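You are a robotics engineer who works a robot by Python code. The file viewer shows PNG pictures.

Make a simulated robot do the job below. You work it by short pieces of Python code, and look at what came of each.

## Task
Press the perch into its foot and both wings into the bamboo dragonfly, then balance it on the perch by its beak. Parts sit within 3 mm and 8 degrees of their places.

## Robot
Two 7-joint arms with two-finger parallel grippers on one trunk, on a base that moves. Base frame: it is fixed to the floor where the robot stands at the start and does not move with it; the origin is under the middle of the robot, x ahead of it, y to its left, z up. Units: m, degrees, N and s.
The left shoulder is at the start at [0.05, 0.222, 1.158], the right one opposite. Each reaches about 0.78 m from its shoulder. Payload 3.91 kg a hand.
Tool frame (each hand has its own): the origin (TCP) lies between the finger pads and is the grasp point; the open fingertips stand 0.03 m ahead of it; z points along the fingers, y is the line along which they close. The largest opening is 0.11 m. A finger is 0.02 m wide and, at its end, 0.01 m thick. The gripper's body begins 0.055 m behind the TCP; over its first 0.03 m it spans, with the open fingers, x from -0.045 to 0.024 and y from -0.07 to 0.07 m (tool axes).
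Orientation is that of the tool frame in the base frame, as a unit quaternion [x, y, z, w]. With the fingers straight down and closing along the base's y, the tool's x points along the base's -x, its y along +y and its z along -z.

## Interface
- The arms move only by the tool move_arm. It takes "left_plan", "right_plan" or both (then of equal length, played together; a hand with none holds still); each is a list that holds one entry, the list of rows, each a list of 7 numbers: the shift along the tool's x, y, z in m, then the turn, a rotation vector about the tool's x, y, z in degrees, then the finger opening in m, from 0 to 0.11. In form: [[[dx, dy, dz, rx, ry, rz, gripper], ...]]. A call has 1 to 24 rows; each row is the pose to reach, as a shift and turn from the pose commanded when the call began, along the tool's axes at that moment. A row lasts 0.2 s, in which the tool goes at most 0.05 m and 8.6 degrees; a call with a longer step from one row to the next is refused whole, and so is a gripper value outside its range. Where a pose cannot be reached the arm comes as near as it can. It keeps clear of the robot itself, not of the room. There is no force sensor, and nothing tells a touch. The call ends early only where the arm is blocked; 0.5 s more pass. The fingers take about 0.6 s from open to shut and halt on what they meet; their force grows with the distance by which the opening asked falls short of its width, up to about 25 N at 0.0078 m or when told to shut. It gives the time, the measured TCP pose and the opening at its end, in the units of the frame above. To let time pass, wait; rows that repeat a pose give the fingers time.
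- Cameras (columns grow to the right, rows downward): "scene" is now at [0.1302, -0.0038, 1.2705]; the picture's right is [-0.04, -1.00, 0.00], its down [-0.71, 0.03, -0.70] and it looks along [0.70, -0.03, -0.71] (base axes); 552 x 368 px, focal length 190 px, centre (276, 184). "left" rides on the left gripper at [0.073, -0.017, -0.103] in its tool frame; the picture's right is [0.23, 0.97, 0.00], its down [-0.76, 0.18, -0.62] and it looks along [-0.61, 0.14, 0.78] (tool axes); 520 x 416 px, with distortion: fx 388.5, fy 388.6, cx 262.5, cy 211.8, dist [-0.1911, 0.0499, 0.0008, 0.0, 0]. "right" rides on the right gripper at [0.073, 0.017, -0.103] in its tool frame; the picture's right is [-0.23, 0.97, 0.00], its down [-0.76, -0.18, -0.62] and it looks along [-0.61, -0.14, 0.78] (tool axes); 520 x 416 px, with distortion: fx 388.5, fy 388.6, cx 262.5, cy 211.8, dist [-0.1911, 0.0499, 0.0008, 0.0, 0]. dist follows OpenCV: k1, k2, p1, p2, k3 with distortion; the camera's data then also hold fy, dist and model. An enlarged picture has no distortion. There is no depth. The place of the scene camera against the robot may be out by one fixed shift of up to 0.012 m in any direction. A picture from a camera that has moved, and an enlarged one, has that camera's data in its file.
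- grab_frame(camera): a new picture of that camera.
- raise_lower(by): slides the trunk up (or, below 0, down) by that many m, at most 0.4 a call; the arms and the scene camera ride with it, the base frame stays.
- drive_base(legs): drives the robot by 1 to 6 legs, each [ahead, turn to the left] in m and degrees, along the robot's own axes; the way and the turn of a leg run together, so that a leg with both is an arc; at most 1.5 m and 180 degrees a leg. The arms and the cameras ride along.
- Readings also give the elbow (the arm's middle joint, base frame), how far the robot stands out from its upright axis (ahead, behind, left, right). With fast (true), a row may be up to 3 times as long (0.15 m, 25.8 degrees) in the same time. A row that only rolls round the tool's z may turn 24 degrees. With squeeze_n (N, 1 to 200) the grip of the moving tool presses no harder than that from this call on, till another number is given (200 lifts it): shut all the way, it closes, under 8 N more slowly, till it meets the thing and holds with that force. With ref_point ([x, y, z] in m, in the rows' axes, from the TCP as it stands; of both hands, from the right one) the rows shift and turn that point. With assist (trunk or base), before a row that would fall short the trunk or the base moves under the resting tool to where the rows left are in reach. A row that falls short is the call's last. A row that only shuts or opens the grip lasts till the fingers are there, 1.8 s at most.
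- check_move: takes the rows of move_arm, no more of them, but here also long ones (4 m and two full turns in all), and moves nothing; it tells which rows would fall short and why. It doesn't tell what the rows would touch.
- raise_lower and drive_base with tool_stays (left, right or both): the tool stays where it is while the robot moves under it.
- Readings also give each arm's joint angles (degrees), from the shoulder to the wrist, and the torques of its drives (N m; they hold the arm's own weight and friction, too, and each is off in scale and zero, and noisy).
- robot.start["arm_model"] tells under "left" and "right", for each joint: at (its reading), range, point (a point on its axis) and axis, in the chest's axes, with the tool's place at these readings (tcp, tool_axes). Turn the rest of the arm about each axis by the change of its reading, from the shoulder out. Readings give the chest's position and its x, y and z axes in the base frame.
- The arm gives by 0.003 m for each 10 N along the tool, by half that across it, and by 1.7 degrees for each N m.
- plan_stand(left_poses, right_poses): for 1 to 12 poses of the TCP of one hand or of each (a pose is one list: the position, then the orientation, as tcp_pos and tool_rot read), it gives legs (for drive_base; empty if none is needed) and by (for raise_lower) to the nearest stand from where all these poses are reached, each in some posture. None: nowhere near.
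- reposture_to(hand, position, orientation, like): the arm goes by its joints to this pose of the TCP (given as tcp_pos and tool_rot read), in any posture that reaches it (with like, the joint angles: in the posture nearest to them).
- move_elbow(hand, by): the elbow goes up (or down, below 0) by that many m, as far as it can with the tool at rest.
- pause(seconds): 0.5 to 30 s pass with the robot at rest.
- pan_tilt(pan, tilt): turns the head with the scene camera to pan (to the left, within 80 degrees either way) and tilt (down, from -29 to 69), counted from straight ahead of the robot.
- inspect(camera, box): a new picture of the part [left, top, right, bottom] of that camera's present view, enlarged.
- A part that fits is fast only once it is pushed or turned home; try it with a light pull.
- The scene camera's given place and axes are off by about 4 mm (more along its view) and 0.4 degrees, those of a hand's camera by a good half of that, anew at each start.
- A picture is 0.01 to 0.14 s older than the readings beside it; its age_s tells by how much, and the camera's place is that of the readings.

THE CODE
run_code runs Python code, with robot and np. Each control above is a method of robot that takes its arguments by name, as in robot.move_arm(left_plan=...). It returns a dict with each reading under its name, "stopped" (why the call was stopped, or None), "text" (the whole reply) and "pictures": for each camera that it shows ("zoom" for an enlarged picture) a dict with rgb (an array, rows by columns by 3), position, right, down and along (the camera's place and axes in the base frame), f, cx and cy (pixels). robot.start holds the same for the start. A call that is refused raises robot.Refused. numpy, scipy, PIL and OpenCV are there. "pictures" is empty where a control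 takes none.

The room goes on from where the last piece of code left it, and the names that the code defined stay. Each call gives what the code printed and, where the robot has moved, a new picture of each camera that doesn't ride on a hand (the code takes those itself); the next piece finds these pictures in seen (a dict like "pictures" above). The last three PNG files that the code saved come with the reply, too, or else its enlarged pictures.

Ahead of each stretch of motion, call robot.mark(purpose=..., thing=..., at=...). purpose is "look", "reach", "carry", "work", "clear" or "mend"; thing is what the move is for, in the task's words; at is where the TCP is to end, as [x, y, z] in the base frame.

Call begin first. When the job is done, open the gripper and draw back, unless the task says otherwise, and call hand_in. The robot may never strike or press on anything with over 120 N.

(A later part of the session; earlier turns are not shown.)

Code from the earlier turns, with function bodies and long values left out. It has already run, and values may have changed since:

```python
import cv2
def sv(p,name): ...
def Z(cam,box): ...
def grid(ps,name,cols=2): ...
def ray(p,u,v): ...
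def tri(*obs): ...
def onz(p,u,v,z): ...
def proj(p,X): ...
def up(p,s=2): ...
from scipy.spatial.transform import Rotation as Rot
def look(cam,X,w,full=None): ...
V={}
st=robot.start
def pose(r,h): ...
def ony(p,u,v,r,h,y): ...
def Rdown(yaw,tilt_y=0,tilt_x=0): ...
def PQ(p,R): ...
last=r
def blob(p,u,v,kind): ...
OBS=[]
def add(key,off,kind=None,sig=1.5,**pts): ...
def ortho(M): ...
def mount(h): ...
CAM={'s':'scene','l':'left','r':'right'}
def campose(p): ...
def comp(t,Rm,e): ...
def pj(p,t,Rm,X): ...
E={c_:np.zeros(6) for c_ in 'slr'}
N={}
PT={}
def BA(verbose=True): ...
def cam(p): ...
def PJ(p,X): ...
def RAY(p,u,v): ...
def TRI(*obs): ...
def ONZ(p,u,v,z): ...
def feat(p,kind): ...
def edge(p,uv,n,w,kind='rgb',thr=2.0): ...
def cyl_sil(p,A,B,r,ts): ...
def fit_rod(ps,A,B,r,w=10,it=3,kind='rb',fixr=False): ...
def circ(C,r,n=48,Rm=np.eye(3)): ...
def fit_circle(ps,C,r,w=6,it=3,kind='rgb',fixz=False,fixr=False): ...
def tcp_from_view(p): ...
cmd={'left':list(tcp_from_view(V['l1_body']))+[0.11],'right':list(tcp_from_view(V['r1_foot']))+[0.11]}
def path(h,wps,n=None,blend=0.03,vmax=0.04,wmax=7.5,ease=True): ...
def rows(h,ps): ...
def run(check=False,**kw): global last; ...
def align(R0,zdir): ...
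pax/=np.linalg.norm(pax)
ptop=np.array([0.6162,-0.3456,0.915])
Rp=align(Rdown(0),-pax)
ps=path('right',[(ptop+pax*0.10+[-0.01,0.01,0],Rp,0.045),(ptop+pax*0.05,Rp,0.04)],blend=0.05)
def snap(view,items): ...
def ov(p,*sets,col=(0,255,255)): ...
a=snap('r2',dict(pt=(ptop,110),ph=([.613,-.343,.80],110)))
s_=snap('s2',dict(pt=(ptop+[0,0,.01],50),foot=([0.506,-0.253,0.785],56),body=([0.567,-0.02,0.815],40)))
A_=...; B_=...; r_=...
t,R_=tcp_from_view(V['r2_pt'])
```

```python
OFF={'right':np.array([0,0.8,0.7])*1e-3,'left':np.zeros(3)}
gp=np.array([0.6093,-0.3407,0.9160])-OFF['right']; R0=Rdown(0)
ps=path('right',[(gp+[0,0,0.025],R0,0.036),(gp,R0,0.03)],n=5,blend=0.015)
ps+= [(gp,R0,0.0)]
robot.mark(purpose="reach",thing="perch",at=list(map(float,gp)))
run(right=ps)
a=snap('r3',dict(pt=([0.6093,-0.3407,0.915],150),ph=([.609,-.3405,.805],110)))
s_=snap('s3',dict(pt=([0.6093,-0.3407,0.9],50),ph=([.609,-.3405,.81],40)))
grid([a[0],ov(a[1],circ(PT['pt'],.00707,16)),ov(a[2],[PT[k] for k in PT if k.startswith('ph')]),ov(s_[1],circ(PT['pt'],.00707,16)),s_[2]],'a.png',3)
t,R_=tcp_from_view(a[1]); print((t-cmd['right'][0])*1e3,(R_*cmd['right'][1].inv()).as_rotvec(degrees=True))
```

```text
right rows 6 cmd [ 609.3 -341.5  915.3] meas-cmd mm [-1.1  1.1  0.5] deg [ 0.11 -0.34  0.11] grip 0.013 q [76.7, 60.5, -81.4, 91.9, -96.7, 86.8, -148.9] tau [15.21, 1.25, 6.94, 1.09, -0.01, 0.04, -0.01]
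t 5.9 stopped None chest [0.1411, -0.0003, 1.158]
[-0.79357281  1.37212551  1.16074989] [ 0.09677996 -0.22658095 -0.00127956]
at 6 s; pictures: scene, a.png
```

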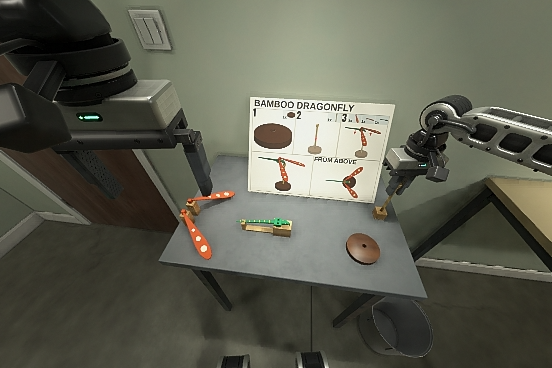

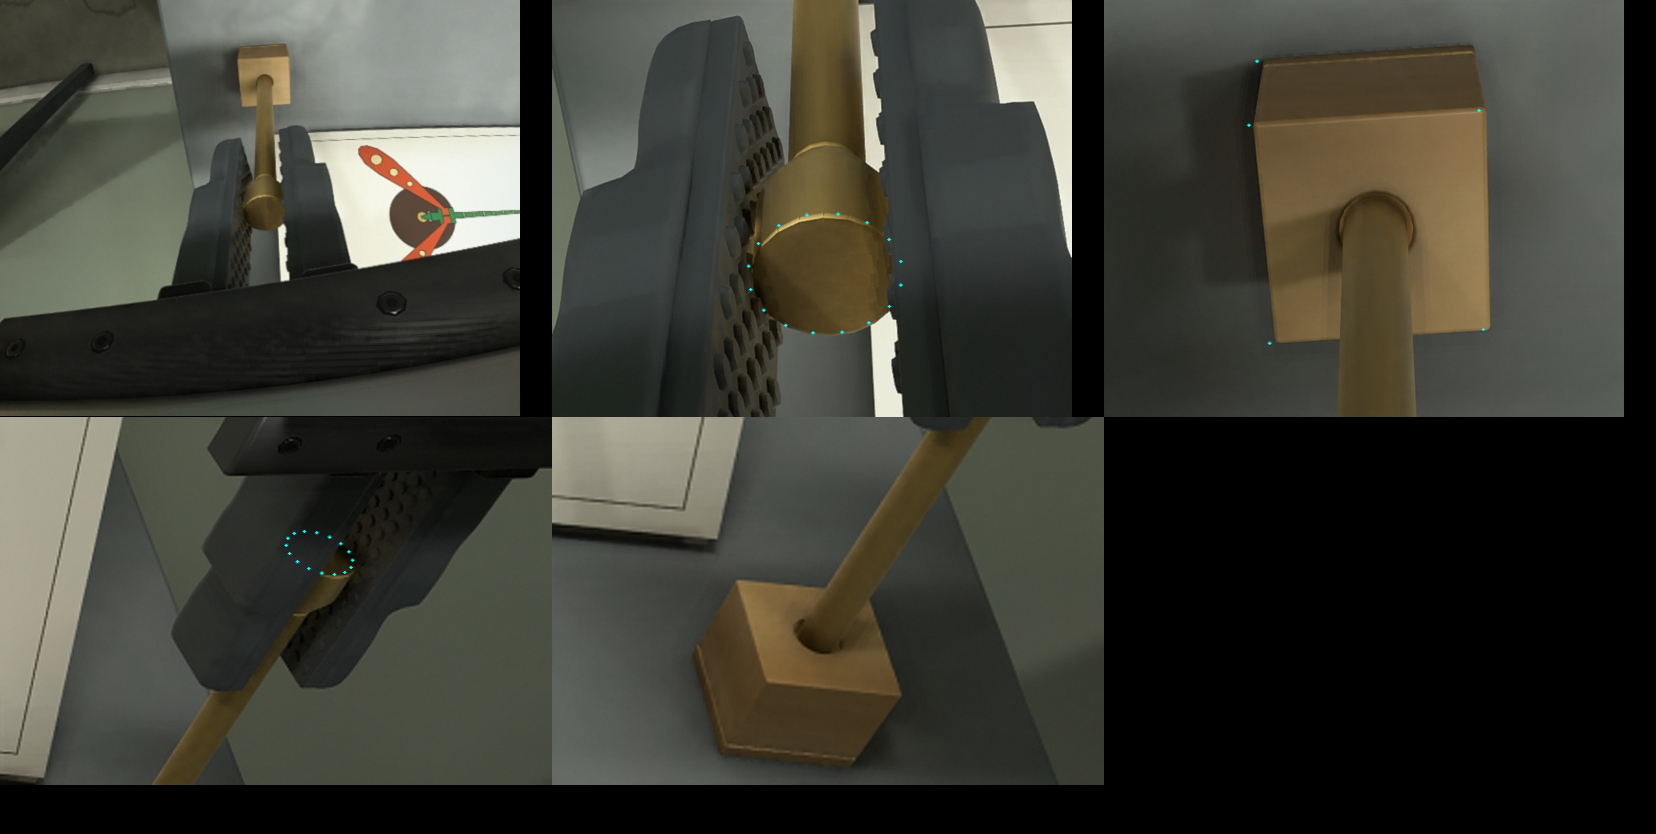

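```python
add('r3_ph',(1104,0),ph_nr=(1254,124),ph_nl=(1486,109),ph_fl=(1490,329),ph_fr=(1276,342))
BA(False); print({k:(PT[k]*1e3).round(1) for k in ('pt','fh','hn')},E,N['r3'])
hc=np.mean([PT[k] for k in ('ph_nr','ph_nl','ph_fl','ph_fr')],0); print(hc)
d=PT['fh']-hc; d[2]=0
g0=cmd['right'][0].copy()
tgt=g0+d+[0,0,0.027]
ps=path('right',[(g0+[0,0,0.052],R0,0),(g0+d+[0,0,0.047],R0,0),(tgt,R0,0)],n=12,blend=0.02)
print(np.array([p[0]-g0 for p in ps]).round(4))
robot.mark(purpose="carry",thing="perch",at=list(map(float,tgt)))
run(right=ps)
fh=PT['fh']
a=snap('r4',dict(tip=(fh+[0,0,.005],70),foot=(fh,200),pt=(tgt,150)))
s_=snap('s4',dict(tip=(fh+[0,0,.01],30),foot=(fh-[0,0,.008],60),rod=(fh+[0,0,.07],50)))
grid([a[1],a[2],a[3],s_[1],s_[2],s_[3]],'a.png',3)
t,R_=tcp_from_view(a[1]); print((t-cmd['right'][0])*1e3,(R_*cmd['right'][1].inv()).as_rotvec(degrees=True))
```

```text
{'pt': array([ 609.3, -340.3,  920.8]), 'fh': array([ 503.5, -251.7,  798.2]), 'hn': array([562.1, -27.1, 828.8])} {'s': array([ 4.9093639 , -1.49174726,  6.79767187,  0.05032185, -0.02478879,
       -0.16482216]), 'l': array([ 0.70707805,  1.55253236,  0.3574659 ,  0.20998033, -0.31995986,
       -0.06617883]), 'r': array([-0.71960737, -2.33990802,  3.0251225 ,  0.23871128, -0.13816089,
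        0.123124  ])} [-0.27279156 -0.02532589  0.07236637  0.00048789 -0.0450001  -0.01062234]
[ 0.60886668 -0.34019535  0.80507547]
[[ 0.      0.      0.0039]
 [ 0.      0.      0.0146]
 [ 0.      0.      0.0308]
 [-0.0057  0.0048  0.0486]
 [-0.0229  0.0193  0.0509]
 [-0.0416  0.0349  0.05  ]
 [-0.0602  0.0506  0.0491]
 [-0.0778  0.0654  0.0483]
 [-0.0934  0.0784  0.0474]
 [-0.1044  0.0877  0.0413]
 [-0.1054  0.0885  0.0309]
 [-0.1054  0.0885  0.027 ]]
right rows 12 cmd [ 503.9 -253.   942.3] meas-cmd mm [-1.8  2.2  0.4] deg [0. 0. 0.] grip 0.013 q [78.2, 65.3, -81.6, 123.5, -95.4, 90.7, -122.3] tau [11.09, 1.68, 6.08, 0.8, -0.1, -0.05, -0.07]
t 8.6 stopped None chest [0.1412, 0.0004, 1.157]
[-1.46882629  1.03548934  0.37978334] [-0.00503604  0.01705314 -0.02591154]
at 9 s; pictures: scene, a.png
```

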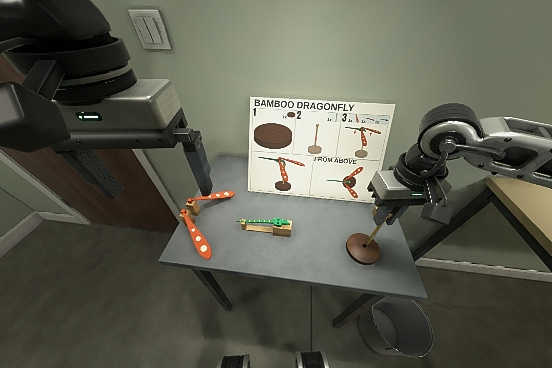

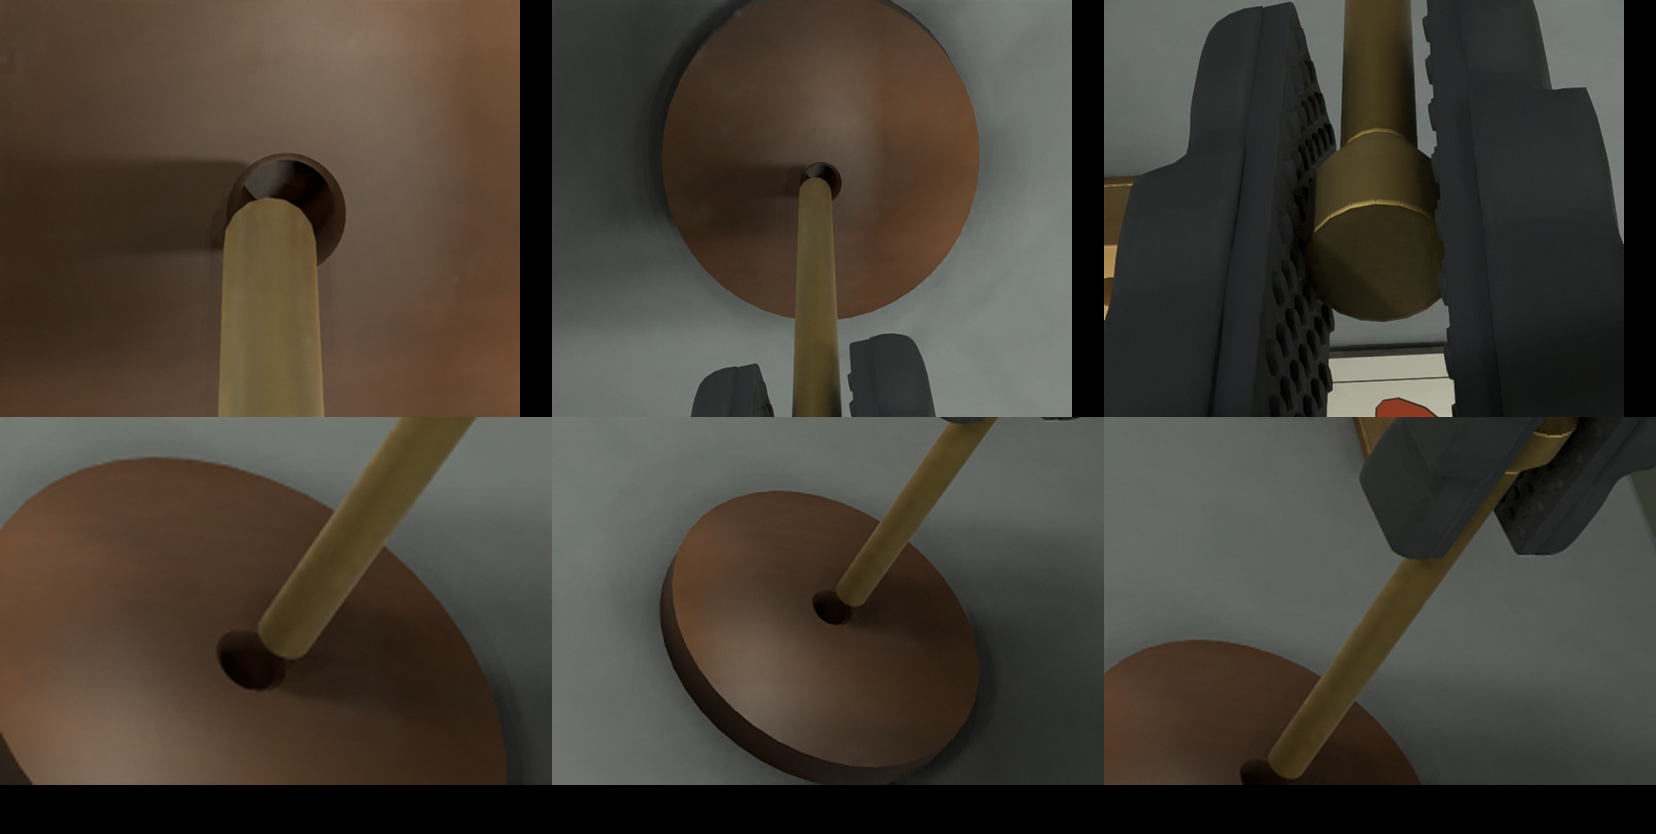

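```python
def circ_obs(key,name,C,r,w=8,sig=0.8):
    p=V[key]; c_,_=fit_circle([p],C,r,w=w,fixz=True,fixr=True); u,v=PJ(p,c_); OBS.append((p['view'],p,name,u,v,sig)); return u,v
print(circ_obs('r4_tip','fh',PT['fh'],.00533,12),circ_obs('s4_tip','fh',PT['fh'],.00533,10))
rim=fit_circle([V['s1_foot'],V['r1_foot'],V['r0_foot'],V['s2_foot']],PT['fh']-[0,0,.008],.042,w=6); print(rim)
for k in ('s1_foot','r1_foot','r0_foot','s2_foot','r4_foot','s4_foot'): circ_obs(k,'frim',rim[0],rim[1],8)
BA(False); fh=PT['fh']; print(fh,PT['frim'],N['r4'],N['s4'])
A_,B_,r_=fit_rod([V[k] for k in ('r4_tip','r4_foot','s4_tip','s4_foot','s4_rod')],fh+[0,0,.012],fh+[0,0,.09],.004,w=12,kind='rgb')
print((A_-fh)*1e3,(B_-fh)*1e3,r_)
X,e=TRI((V['r4_tip'],270,237),(V['s4_tip'],284,220)); print((X-fh)*1e3,e)
ax=(B_-A_)/(B_-A_)[2]; T=A_-ax*0.004
grid([up(ov(V['r4_tip'],circ(fh,.00533,24),circ(T,.004,24)),1.5),up(ov(V['s4_tip'],circ(fh,.00533,16),circ(T,.004,16)),1.5)],'a.png')
```

```text
circle fit: n 36 med 0.29
circle fit: n 48 med 0.38
(np.float64(285.98618462357416), np.float64(214.00842864152833)) (np.float64(250.5121743061452), np.float64(243.21693699209095))
circle fit: n 192 med 0.3
(array([ 0.50346399, -0.25169909,  0.78997379]), np.float64(0.04199912644300668))
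circle fit: n 48 med 0.23
circle fit: n 48 med 0.25
circle fit: n 48 med 0.24
circle fit: n 48 med 0.23
circle fit: n 40 med 0.23
circle fit: n 47 med 0.04
[ 0.50327642 -0.25131615  0.79842333] [ 0.50328896 -0.25139745  0.7901392 ] [-0.40330799  0.15270593  0.0690036  -0.03400038 -0.06538815 -0.02450859] [-0.00715126 -0.11427958  0.0371717   0.04221782 -0.00795733 -0.01873029]
rod fit: n 343 med 0.26
[-1.17817805 -1.25582831 12.        ] [-0.88999185 -1.31716789 90.        ] 0.003966128320655605
[-1.78553672 -1.04798288 11.22937145] [0.04, 0.04]
at 9 s; pictures: a.png
```

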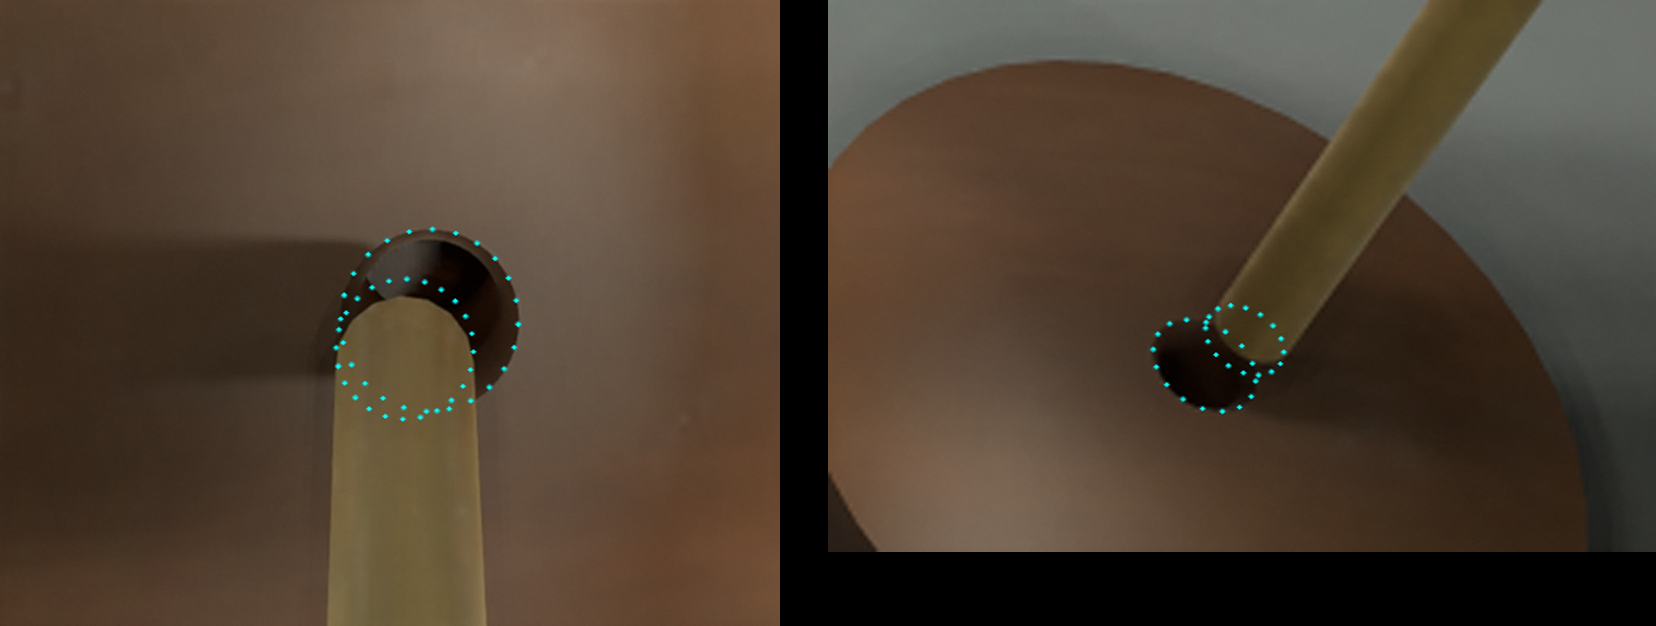

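```python
AM=st['arm_model']
def jac(r,h):
    m=AM[h]; dq=np.radians(np.array(r[h+'_joint angles'])-m['at']); P_=np.array(m['point'],float); Ax=np.array(m['axis'],float); t=np.array(m['tcp'],float)
    for i in range(7):
        Ri=Rot.from_rotvec(Ax[i]*dq[i]); P_[i+1:]=Ri.apply(P_[i+1:]-P_[i])+P_[i] if i<6 else P_[i+1:]; t=Ri.apply(t-P_[i])+P_[i]
        if i<6: Ax[i+1:]=Ri.apply(Ax[i+1:])
    return np.cross(Ax,t-P_)
def force(r,r0,h):
    J=jac(r,h); dt=np.array(r[h+'_joint torques'])-r0[h+'_joint torques']
    return (-np.linalg.lstsq(J,dt,rcond=None)[0]).round(1)
ref=last
g1=cmd['right'][0]+[0.00125,0.00125,0]
zs=[-0.003,-0.007,-0.011,-0.016,-0.021,-0.025,-0.027]
robot.mark(purpose="work",thing="perch into its foot",at=list(map(float,g1+[0,0,-0.033])))
r=run(right=[(g1+[0,0,z],R0,0) for z in zs]); print('F',force(r,ref,'right'))
a=snap('r5',dict(tip=(fh+[0,0,.005],70),foot=(fh,220),pt=(g1+[0,0,-0.027],150)))
s_=snap('s5',dict(tip=(fh+[0,0,.01],30),foot=(fh-[0,0,.008],60),rod=(fh+[0,0,.07],50)))
grid([a[1],a[2],a[3],s_[1],s_[2],s_[3]],'a.png',3)
t,R_=tcp_from_view(a[1]); print((t-cmd['right'][0])*1e3,(R_*cmd['right'][1].inv()).as_rotvec(degrees=True))
```

```text
right rows 7 cmd [ 505.2 -251.7  915.3] meas-cmd mm [-0.8  2.3  3.3] deg [ 0.   -0.11  0.  ] grip 0.013 q [75.2, 64.5, -83.2, 122.3, -99.0, 87.7, -122.4] tau [9.6, 1.77, 4.97, 1.08, -0.23, -0.38, 0.0]
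t 10.3 stopped None chest [0.1407, 0.0006, 1.1572]
F [ 0.5 -0.4  4. ]
[-2.2510277   1.24851719  3.32173968] [-0.07473679 -0.07788273 -0.03509752]
at 10 s; pictures: scene, a.png
```

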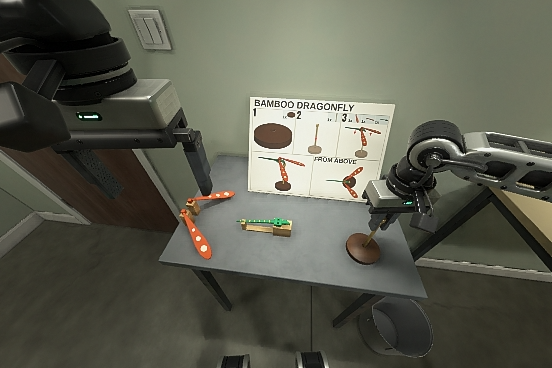

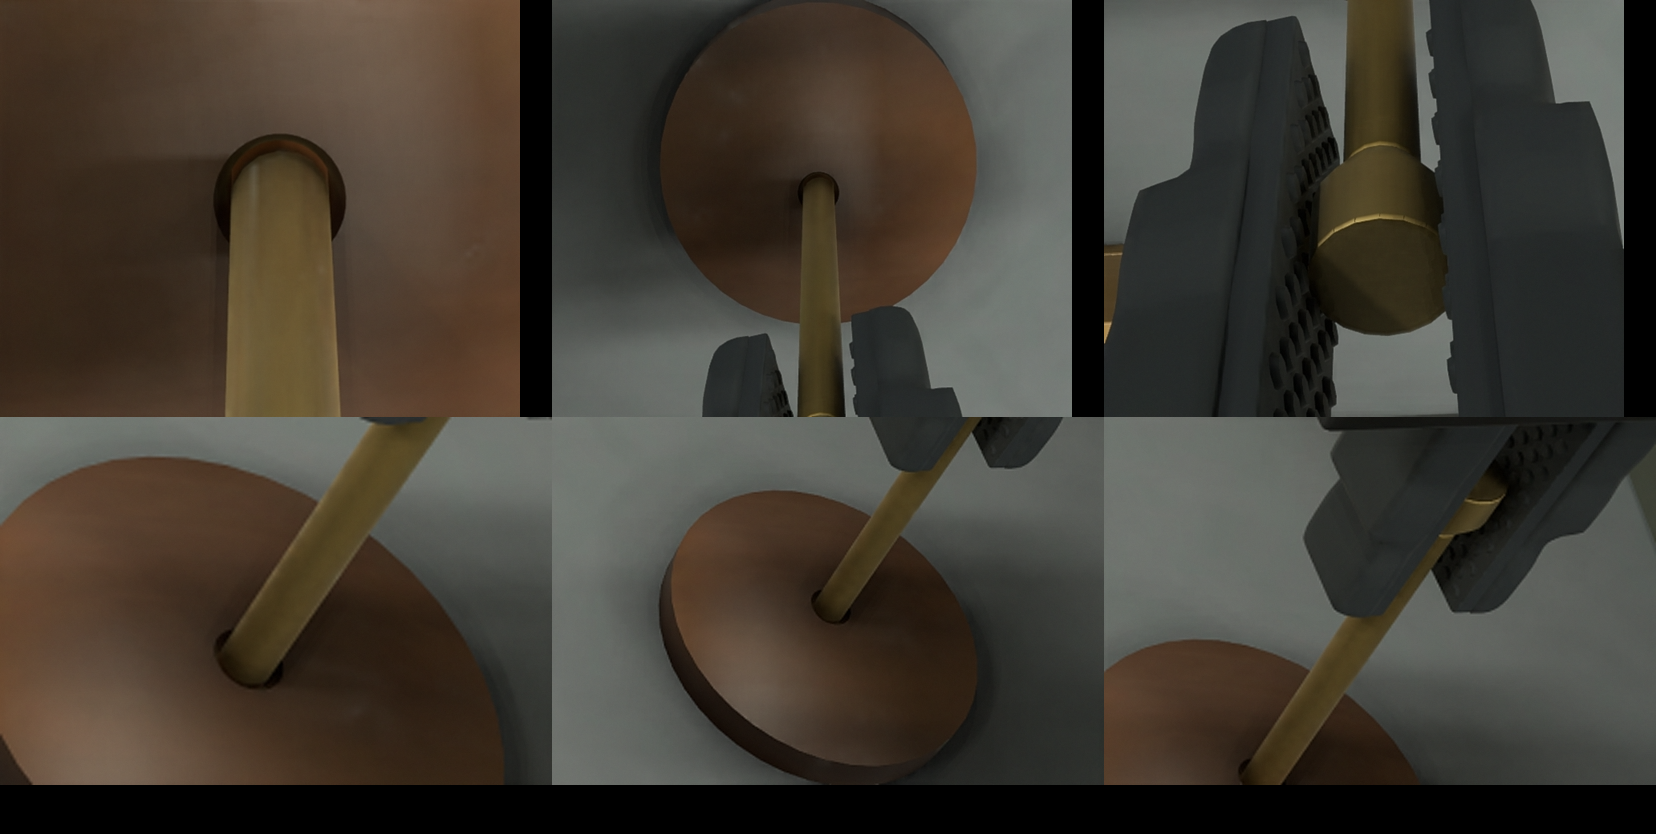

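```python
def foot_rel(view):
    p=V[view+'_foot']; c_,_=fit_circle([p],PT['frim'],0.042,w=8,fixr=True); t,R_=tcp_from_view(p)
    return (R_.inv().apply(c_-t)*1e3).round(2)
def head_rel(view):
    p=V[view+'_pt']; t,R_=tcp_from_view(p); c_,_=fit_circle([p],t+R_.apply([0,0,-0.0045]),0.00707,w=10,fixr=True)
    return (R_.inv().apply(c_-t)*1e3).round(2)
for v in ('r4','r5'): print(v,foot_rel(v),head_rel(v))
g2=cmd['right'][0].copy()
r=run(right=[(g2+[0,0,z],R0,0) for z in (-0.0015,-0.003,-0.004)]); print('F',force(r,ref,'right'))
a=snap('r6',dict(tip=(fh+[0,0,.005],70),foot=(fh,220),pt=(g1+[0,0,-0.027],150)))
print('r6',foot_rel('r6'),head_rel('r6'))
```

```text
circle fit: n 40 med 0.25
circle fit: n 39 med 0.38
r4 [ -0.74   1.31 152.99] [-0.96 -0.27 -4.27]
circle fit: n 43 med 0.21
circle fit: n 40 med 0.28
r5 [  1.29  -0.22 128.47] [-1.23 -0.34 -3.98]
right rows 3 cmd [ 505.2 -251.7  911.3] meas-cmd mm [-0.9  2.4  7.2] deg [ 0.11 -0.23  0.  ] grip 0.013 q [75.1, 64.5, -83.2, 122.3, -99.1, 87.7, -122.4] tau [5.78, 0.61, 2.36, 0.1, -0.31, -0.63, 0.03]
t 11.0 stopped None chest [0.1413, 0.0001, 1.1573]
F [-2.2 -2.5 17.6]
circle fit: n 42 med 0.22
circle fit: n 41 med 0.37
r6 [  1.16  -0.23 128.07] [-1.17 -0.35 -4.05]
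at 11 s; pictures: scene, 159_zoom.png, 160_zoom.png, 161_zoom.png
```

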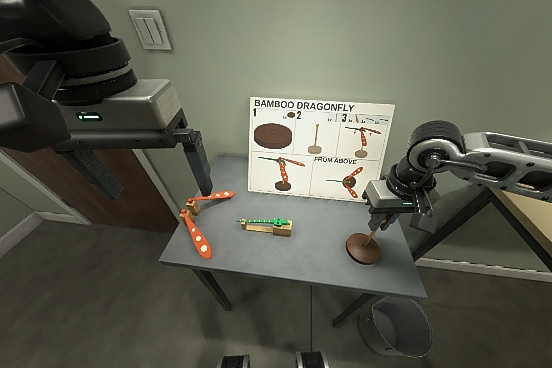

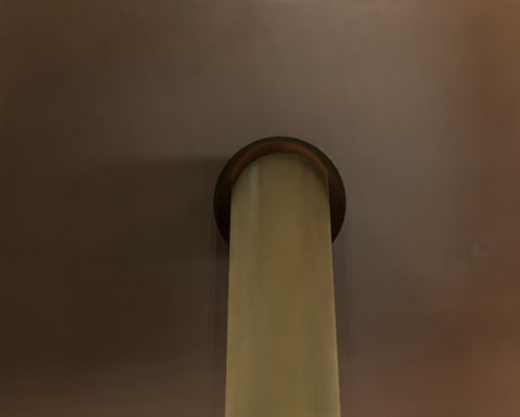

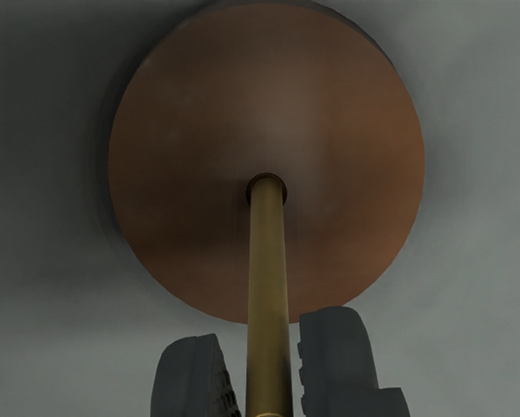

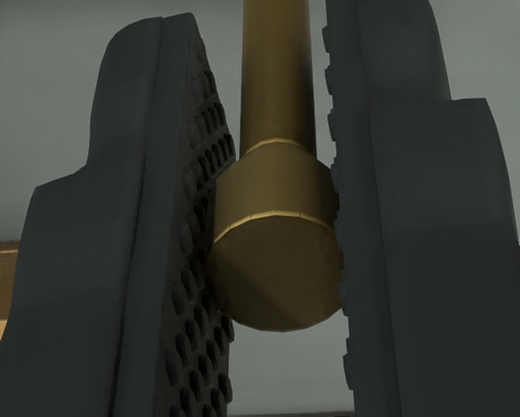

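```python
def crop(p,X,w,s,sets=(),gam=0.5):
    u,v=PJ(p,X); M=np.array([[s,0,-s*(u-w/2)],[0,s,-s*(v-w/2)]]); im=cv2.warpAffine(p['rgb'],M,(int(w*s),int(w*s)),flags=cv2.INTER_CUBIC)
    im=(255*(im/255.)**gam).astype(np.uint8)
    for k,S in enumerate(sets):
        for q in np.atleast_2d(PJ(p,np.array(S))):
            q=M@np.r_[q,1]; cv2.circle(im,(int(q[0]*16),int(q[1]*16)),20,[(0,255,255),(255,255,0),(255,0,255),(255,255,255)][k%4],-1,cv2.LINE_AA,4)
    return im
cs=[circ(fh-[0,0,d_],.0042,24) for d_ in (.012,.016,.021)]
grid([crop(V['r1_foot'],fh,70,7),crop(V['r1_foot'],fh,70,7,cs),crop(V['r4_tip'],fh,170,2.9),crop(V['r4_tip'],fh,170,2.9,cs)],'a.png')
```

```text
at 11 s; pictures: a.png
```

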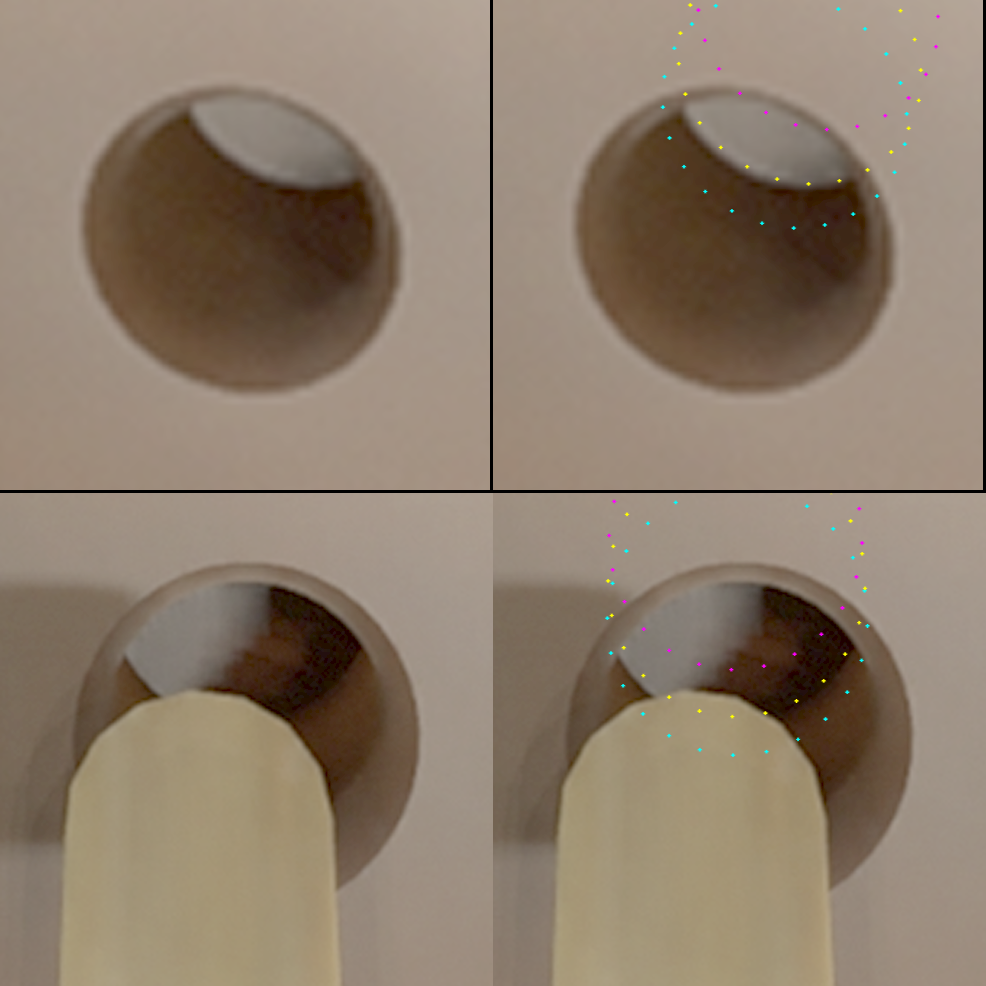

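```python
g3=cmd['right'][0].copy()
robot.mark(purpose="work",thing="perch: light pull",at=list(map(float,g3+[0,0,0.0115])))
r=run(right=[(g3+[0,0,z],R0,0) for z in (0.004,0.008,0.0115)]); print('F',force(r,ref,'right'))
a=snap('r7',dict(tip=(fh+[0,0,.005],70),foot=(fh,220),pt=(g1+[0,0,-0.022],150)))
print('r7',foot_rel('r7'),head_rel('r7'))
s_=snap('s7',dict(foot=(fh-[0,0,.008],60)))
print(fit_circle([s_[1]],PT['frim']+[0,0,.003],0.042,w=12,fixr=True),PT['frim'])
grid([V['s5_foot'],s_[1]],'a.png')
```

```text
right rows 3 cmd [ 505.2 -251.7  922.8] meas-cmd mm [-1.   0.6  1.2] deg [-0.11  0.    0.  ] grip 0.013 q [75.7, 64.6, -82.7, 122.5, -98.2, 88.5, -122.4] tau [12.65, 1.9, 6.71, 1.58, 0.01, 0.13, -0.03]
t 12.2 stopped None chest [0.142, 0.0002, 1.157]
F [ 2.1  0.3 -5.5]
circle fit: n 43 med 0.27
circle fit: n 40 med 0.33
r7 [  1.09  -0.25 128.47] [-1.26 -0.36 -3.92]
circle fit: n 47 med 0.49
(array([ 0.50349301, -0.25222269,  0.79296802]), 0.042) [ 0.50328896 -0.25139745  0.7901392 ]
at 12 s; pictures: scene, a.png
```

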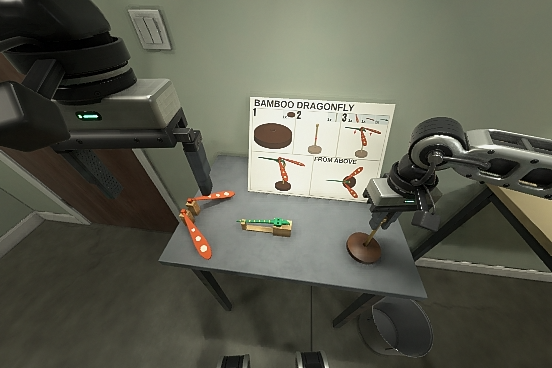

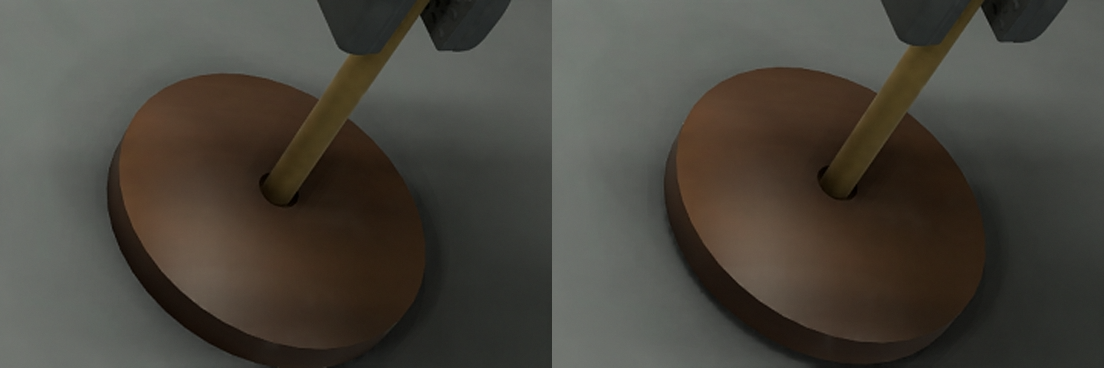

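```python
def pred(h,t,R_,X):
    mt,mR=mount(h); Rm=R_.as_matrix(); c_,C=comp(t+Rm@mt,Rm@mR,E[h[0]])
    p=dict(position=c_,right=C[:,0],down=C[:,1],along=C[:,2],f=388.5,cx=262.5,cy=211.8,dist=[-0.1911,0.0499,0.0008,0,0])
    return proj(p,np.array(X)).round(0),c_.round(3)
for t,yaw,til in (([0.46,-0.39,1.02],80,-25),([0.46,-0.39,1.02],80,25),([0.46,-0.39,1.0],80,-30),([0.45,-0.38,1.0],75,-30)):
    Rw=Rdown(yaw,til); print(t,yaw,til,Rw.apply([0,0,1]).round(2),pred('right',np.array(t),Rw,[[0.568,-0.028,0.829],[0.503,-0.251,0.923]]))
for k in sorted(PT): print(k,(PT[k]*1e3).round(1),end='; ')
```

```text
[0.46, -0.39, 1.02] 80 -25 [ 0.07  0.42 -0.91] (array([[276., 209.],
       [268., 181.]]), array([ 0.425, -0.494,  1.079]))
[0.46, -0.39, 1.02] 80 25 [-0.07 -0.42 -0.91] (array([[312., 491.],
       [297., 382.]]), array([ 0.44 , -0.411,  1.141]))
[0.46, -0.39, 1.0] 80 -30 [ 0.09  0.49 -0.87] (array([[273., 197.],
       [267., 185.]]), array([ 0.424, -0.498,  1.049]))
[0.45, -0.38, 1.0] 75 -30 [ 0.13  0.48 -0.87] (array([[287., 192.],
       [266., 181.]]), array([ 0.405, -0.485,  1.049]))
A_fi [610.1 228.8 838.8]; A_fo [602.3 231.1 836.9]; A_ri [611.6 238.3 838.7]; A_ro [603.1 240.  837.7]; B_fi [640.8 223.5 837.1]; B_fo [648.4 221.6 839.2]; B_ri [642. 233. 838.]; B_ro [650.6 231.7 838.8]; a1 [559.4 201.9 813.5]; a2 [539.2 187.  802.8]; a3 [516.6 170.4 790.7]; b1 [676.6 181.  814.6]; b2 [690.4 160.3 803.9]; b3 [705.7 137.1 792.2]; c_ff [574.9 -66.3 817.7]; c_fn [547.2 -61.7 817. ]; cb_fn [546.4 -61.5 777.4]; cb_rn [555.2 -13.  776.3]; fh [ 503.3 -251.3  798.4]; frim [ 503.3 -251.4  790.1]; ha_ff [614.7 221.8 826.7]; ha_rn [597.3 246.7 826.5]; hb_fn [633.1 218.6 826.4]; hb_rn [636.6 239.7 826. ]; hbb_ff [652.2 214.2 777.6]; hbb_fn [632.3 218.3 776.2]; hf [572.9 -28.8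 828.9]; hn [561.9 -26.9 829. ]; ph_fl [ 624.7 -328.7  805. ]; ph_fr [ 620.1 -356.1  804.9]; ph_nl [ 597.8 -324.   804.8]; ph_nr [ 593.1 -351.3  804.7]; phb_nr [ 592.7 -351.5  778.1]; pt [ 609.3 -340.2  920.6]; t1 [571.3  -4.1 825.2]; t2 [573.8   9.7 822.7]; t3 [576.2  23.6 820.2]; t4 [578.6  37.4 817.7]; t5 [580.9  51.2 815.2]; t6 [583.4  65.1 812.7]; t7 [585.7  78.9 810.2]; th_ff [575.8 -39.3 828.8]; th_fn [555.9 -36.2 828.2]; th_rf [579.2 -18.8 829.1]; th_rn [559.1 -15.4 828.7]; tl [496.4 287.6 773.6]; tr [ 384.6 -361.9  775.3];
at 12 s; pictures: none, as the robot has not moved
```

```python
g4=cmd['right'][0].copy(); dn=g4+[0,0,-0.0052]
Rw=Rdown(58,-25); tw=np.array([0.42,-0.385,1.02])
print(pred('right',tw,Rw,[[0.568,-0.028,0.829],[0.503,-0.251,0.923]]))
ps=[(g4+[0,0,-0.003],R0,0),(dn,R0,0),(dn,R0,0.04)]
keep=cmd['right']; cmd['right']=[dn,R0,0.04]
ps+=path('right',[(dn+[0,0,0.075],R0,0.05),(tw,Rw,0.11)],blend=0.03,n=15); cmd['right']=keep
run(check=True,right=ps)
print(np.array([np.r_[p[0],p[2]] for p in ps]).round(3))
```

```text
(array([[352., 197.],
       [294., 185.]]), array([ 0.349, -0.468,  1.079]))
right hand would fall short: row 12, 13, 14, 15, 16, 17, 18 (row 12: joint 7 at its end (1 is at the shoulder); short by 0.006 m and 2.0 degrees; another posture of the arm reaches the last pose; with assist the robot looks for a place from which the rows are in reach)
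[[ 0.505 -0.252  0.92   0.   ]
 [ 0.505 -0.252  0.918  0.   ]
 [ 0.505 -0.252  0.918  0.04 ]
 [ 0.505 -0.252  0.923  0.041]
 [ 0.505 -0.252  0.937  0.043]
 [ 0.505 -0.252  0.959  0.045]
 [ 0.503 -0.255  0.986  0.051]
 [ 0.495 -0.268  0.996  0.057]
 [ 0.485 -0.283  0.999  0.064]
 [ 0.475 -0.298  1.002  0.071]
 [ 0.465 -0.314  1.005  0.078]
 [ 0.455 -0.33   1.009  0.085]
 [ 0.446 -0.344  1.012  0.092]
 [ 0.438 -0.357  1.014  0.098]
 [ 0.43  -0.369  1.017  0.103]
 [ 0.425 -0.377  1.018  0.107]
 [ 0.421 -0.383  1.02   0.109]
 [ 0.42  -0.385  1.02   0.11 ]]
at 12 s; pictures: scene
```

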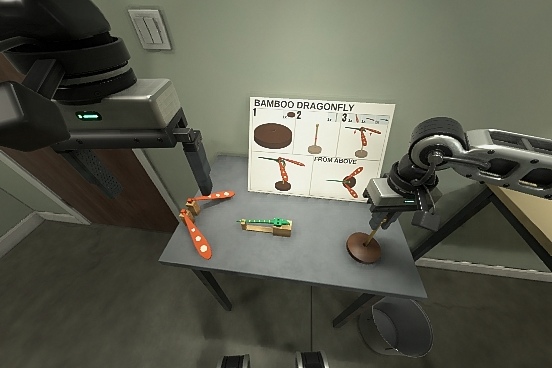

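```python
def retreat(tw,Rw):
    ps=[(g4+[0,0,-0.003],R0,0),(dn,R0,0),(dn,R0,0.04)]
    keep=cmd['right']; cmd['right']=[dn,R0,0.04]
    ps+=path('right',[(dn+[0,0,0.075],R0,0.05),(np.array(tw),Rw,0.11)],blend=0.03,n=13); cmd['right']=keep
    return ps
for tw,yaw,ty,tx in (([0.42,-0.36,1.03],30,-20,-15),([0.42,-0.36,1.03],30,-20,15),([0.41,-0.35,1.03],35,-20,-20),([0.41,-0.35,1.03],35,-20,20),([0.41,-0.35,1.03],25,-10,25),([0.41,-0.35,1.03],25,-10,-25)):
    Rw=Rdown(yaw,ty,tx); print(tw,yaw,ty,tx,Rw.apply([0,0,1]).round(2),pred('right',np.array(tw),Rw,[[0.568,-0.028,0.829],[0.503,-0.251,0.923]]))
    run(check=True,right=retreat(tw,Rw))
```

```text
[0.42, -0.36, 1.03] 30 -20 -15 [ 0.16  0.39 -0.91] (array([[398., 153.],
       [307., 162.]]), array([ 0.336, -0.42 ,  1.099]))
right hand would fall short: row 14, 15, 16 (row 14: joint 1, 7 at its end (1 is at the shoulder); short by 0.013 m and 4.0 degrees; another posture of the arm reaches the last pose; with assist the robot looks for a place from which the rows are in reach)
[0.42, -0.36, 1.03] 30 -20 15 [ 0.42 -0.06 -0.91] (array([[552., 181.],
       [416., 163.]]), array([ 0.313, -0.374,  1.091]))
right hand would fall short: row 13, 14, 15, 16 (row 13: joint 4 at its end (1 is at the shoulder); short by 0.013 m and 3.0 degrees; the last pose is in reach with the trunk moved by -0.1 m; with assist the robot looks for a place from which the rows are in reach)
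[0.41, -0.35, 1.03] 35 -20 -20 [ 0.07  0.46 -0.88] (array([[347., 174.],
       [260., 182.]]), array([ 0.337, -0.424,  1.098]))
right hand would fall short: row 13, 14, 15, 16 (row 13: joint 7 at its end (1 is at the shoulder); short by 0.013 m and 4.0 degrees; another posture of the arm reaches the last pose; with assist the robot looks for a place from which the rows are in reach)
[0.41, -0.35, 1.03] 35 -20 20 [ 0.46 -0.1  -0.88] (array([[538., 199.],
       [398., 171.]]), array([ 0.301, -0.366,  1.087]))
right hand would fall short: row 12, 13, 14, 15, 16 (row 12: joint 4 at its end (1 is at the shoulder); short by 0.017 m and 5.0 degrees; the last pose is in reach with the trunk moved by -0.1 m; with assist the robot looks for a place from which the rows are in reach)
[0.41, -0.35, 1.03] 25 -10 25 [ 0.32 -0.32 -0.89] (array([[621., 257.],
       [446., 214.]]), array([ 0.308, -0.335,  1.099]))
right hand would fall short: row 12, 13, 14, 15, 16 (row 12: joint 4 at its end (1 is at the shoulder); short by 0.004 m and 1.0 degrees; the last pose is in reach with the trunk moved by -0.1 m; with assist the robot looks for a place from which the rows are in reach)
[0.41, -0.35, 1.03] 25 -10 -25 [-0.04  0.45 -0.89] (array([[379., 185.],
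       [286., 204.]]), array([ 0.341, -0.412,  1.113]))
every row is in reach
at 12 s; pictures: scene
```

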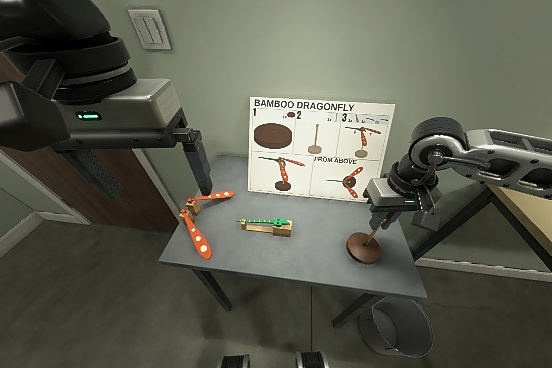

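```python
tw=[0.415,-0.385,1.015]; Rw=Rdown(22,-10,-32)
print(pred('right',np.array(tw),Rw,[[0.568,-0.028,0.829],[0.503,-0.251,0.923]]))
ps=retreat(tw,Rw)
ck=robot.check_move(right_plan=rows('right',ps))['text']; print(ck)
if ck.startswith('every'):
    robot.mark(purpose="clear",thing="perch",at=tw)
    run(right=ps)
    a=snap('r8',dict(body=([0.568,-0.028,0.82],60),pt=([0.503,-0.251,0.915],70),foot=([0.503,-0.251,0.79],140)))
    s_=snap('s8',dict(pt=([0.503,-0.251,0.915],40),foot=(fh-[0,0,.008],60)))
    grid(a+s_[1:],'a.png',3)
```

```text
(array([[382., 174.],
       [319., 200.]]), array([ 0.348, -0.454,  1.094]))
right hand would fall short: row 14, 15, 16 (row 14: joint 1, 3, 7 at its end (1 is at the shoulder); short by 0.013 m and 3.0 degrees; another posture of the arm reaches the last pose; with assist the robot looks for a place from which the rows are in reach)
at 12 s; pictures: scene
```

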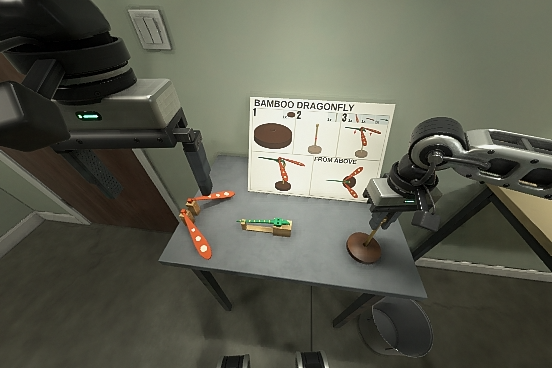

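```python
for tw,yaw,ty,tx in (([0.41,-0.36,1.03],15,-10,-30),([0.40,-0.36,1.03],10,-10,-33),([0.41,-0.35,1.03],20,-10,-28),([0.40,-0.35,1.03],20,-5,-28),([0.40,-0.36,1.03],15,-5,-30),([0.39,-0.34,1.03],20,-10,-25)):
    Rw=Rdown(yaw,ty,tx); print(tw,yaw,ty,tx,Rw.apply([0,0,1]).round(2),pred('right',np.array(tw),Rw,[[0.568,-0.028,0.829],[0.503,-0.251,0.923]]))
    run(check=True,right=retreat(tw,Rw))
```

```text
[0.41, -0.36, 1.03] 15 -10 -30 [ 0.02  0.52 -0.85] (array([[389., 145.],
       [302., 182.]]), array([ 0.334, -0.417,  1.11 ]))
every row is in reach
[0.4, -0.36, 1.03] 10 -10 -33 [ 0.05  0.56 -0.83] (array([[384., 130.],
       [301., 181.]]), array([ 0.32 , -0.415,  1.108]))
every row is in reach
[0.41, -0.35, 1.03] 20 -10 -28 [-0.02  0.49 -0.87] (array([[380., 166.],
       [288., 196.]]), array([ 0.338, -0.41 ,  1.111]))
every row is in reach
[0.4, -0.35, 1.03] 20 -5 -28 [-0.09  0.47 -0.88] (array([[389., 191.],
       [294., 223.]]), array([ 0.335, -0.408,  1.118]))
every row is in reach
[0.4, -0.36, 1.03] 15 -5 -30 [-0.06  0.5  -0.86] (array([[398., 169.],
       [310., 209.]]), array([ 0.331, -0.415,  1.117]))
every row is in reach
[0.39, -0.34, 1.03] 20 -10 -25 [ 0.    0.45 -0.89] (array([[383., 180.],
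       [281., 216.]]), array([ 0.316, -0.396,  1.113]))
every row is in reach
at 12 s; pictures: scene
```

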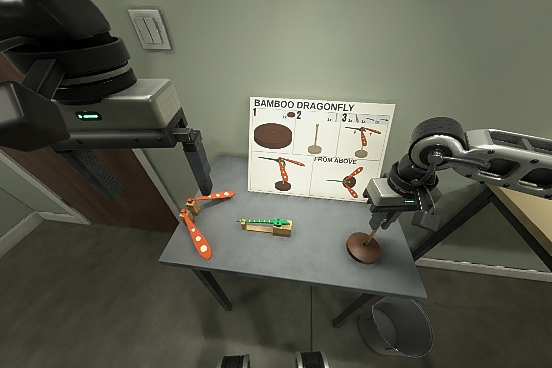

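```python
tw=[0.40,-0.36,1.03]; Rw=Rdown(10,-10,-33)
ps=retreat(tw,Rw)
robot.mark(purpose="clear",thing="perch",at=tw)
run(right=ps)
a=snap('r8',dict(body=([0.568,-0.028,0.82],60),pt=([0.503,-0.251,0.915],70),foot=([0.503,-0.251,0.79],140)))
s_=snap('s8',dict(pt=([0.503,-0.251,0.915],40),foot=(fh-[0,0,.008],60)))
grid([a[0],ov(a[1],[PT[k] for k in PT])]+a[2:]+s_[1:],'a.png',3)
```

```text
right rows 16 cmd [ 400. -360. 1030.] meas-cmd mm [-1.8  1.9  1.1] deg [ 0.23  0.01 -0.1 ] grip 0.1093 q [131.4, 113.4, -113.6, 123.1, -61.9, 97.9, -172.3] tau [2.48, -5.63, 5.84, 1.18, 0.33, -0.4, -0.01]
t 16.3 stopped None chest [0.1409, -0.0003, 1.1578]
at 16 s; pictures: scene, a.png
```

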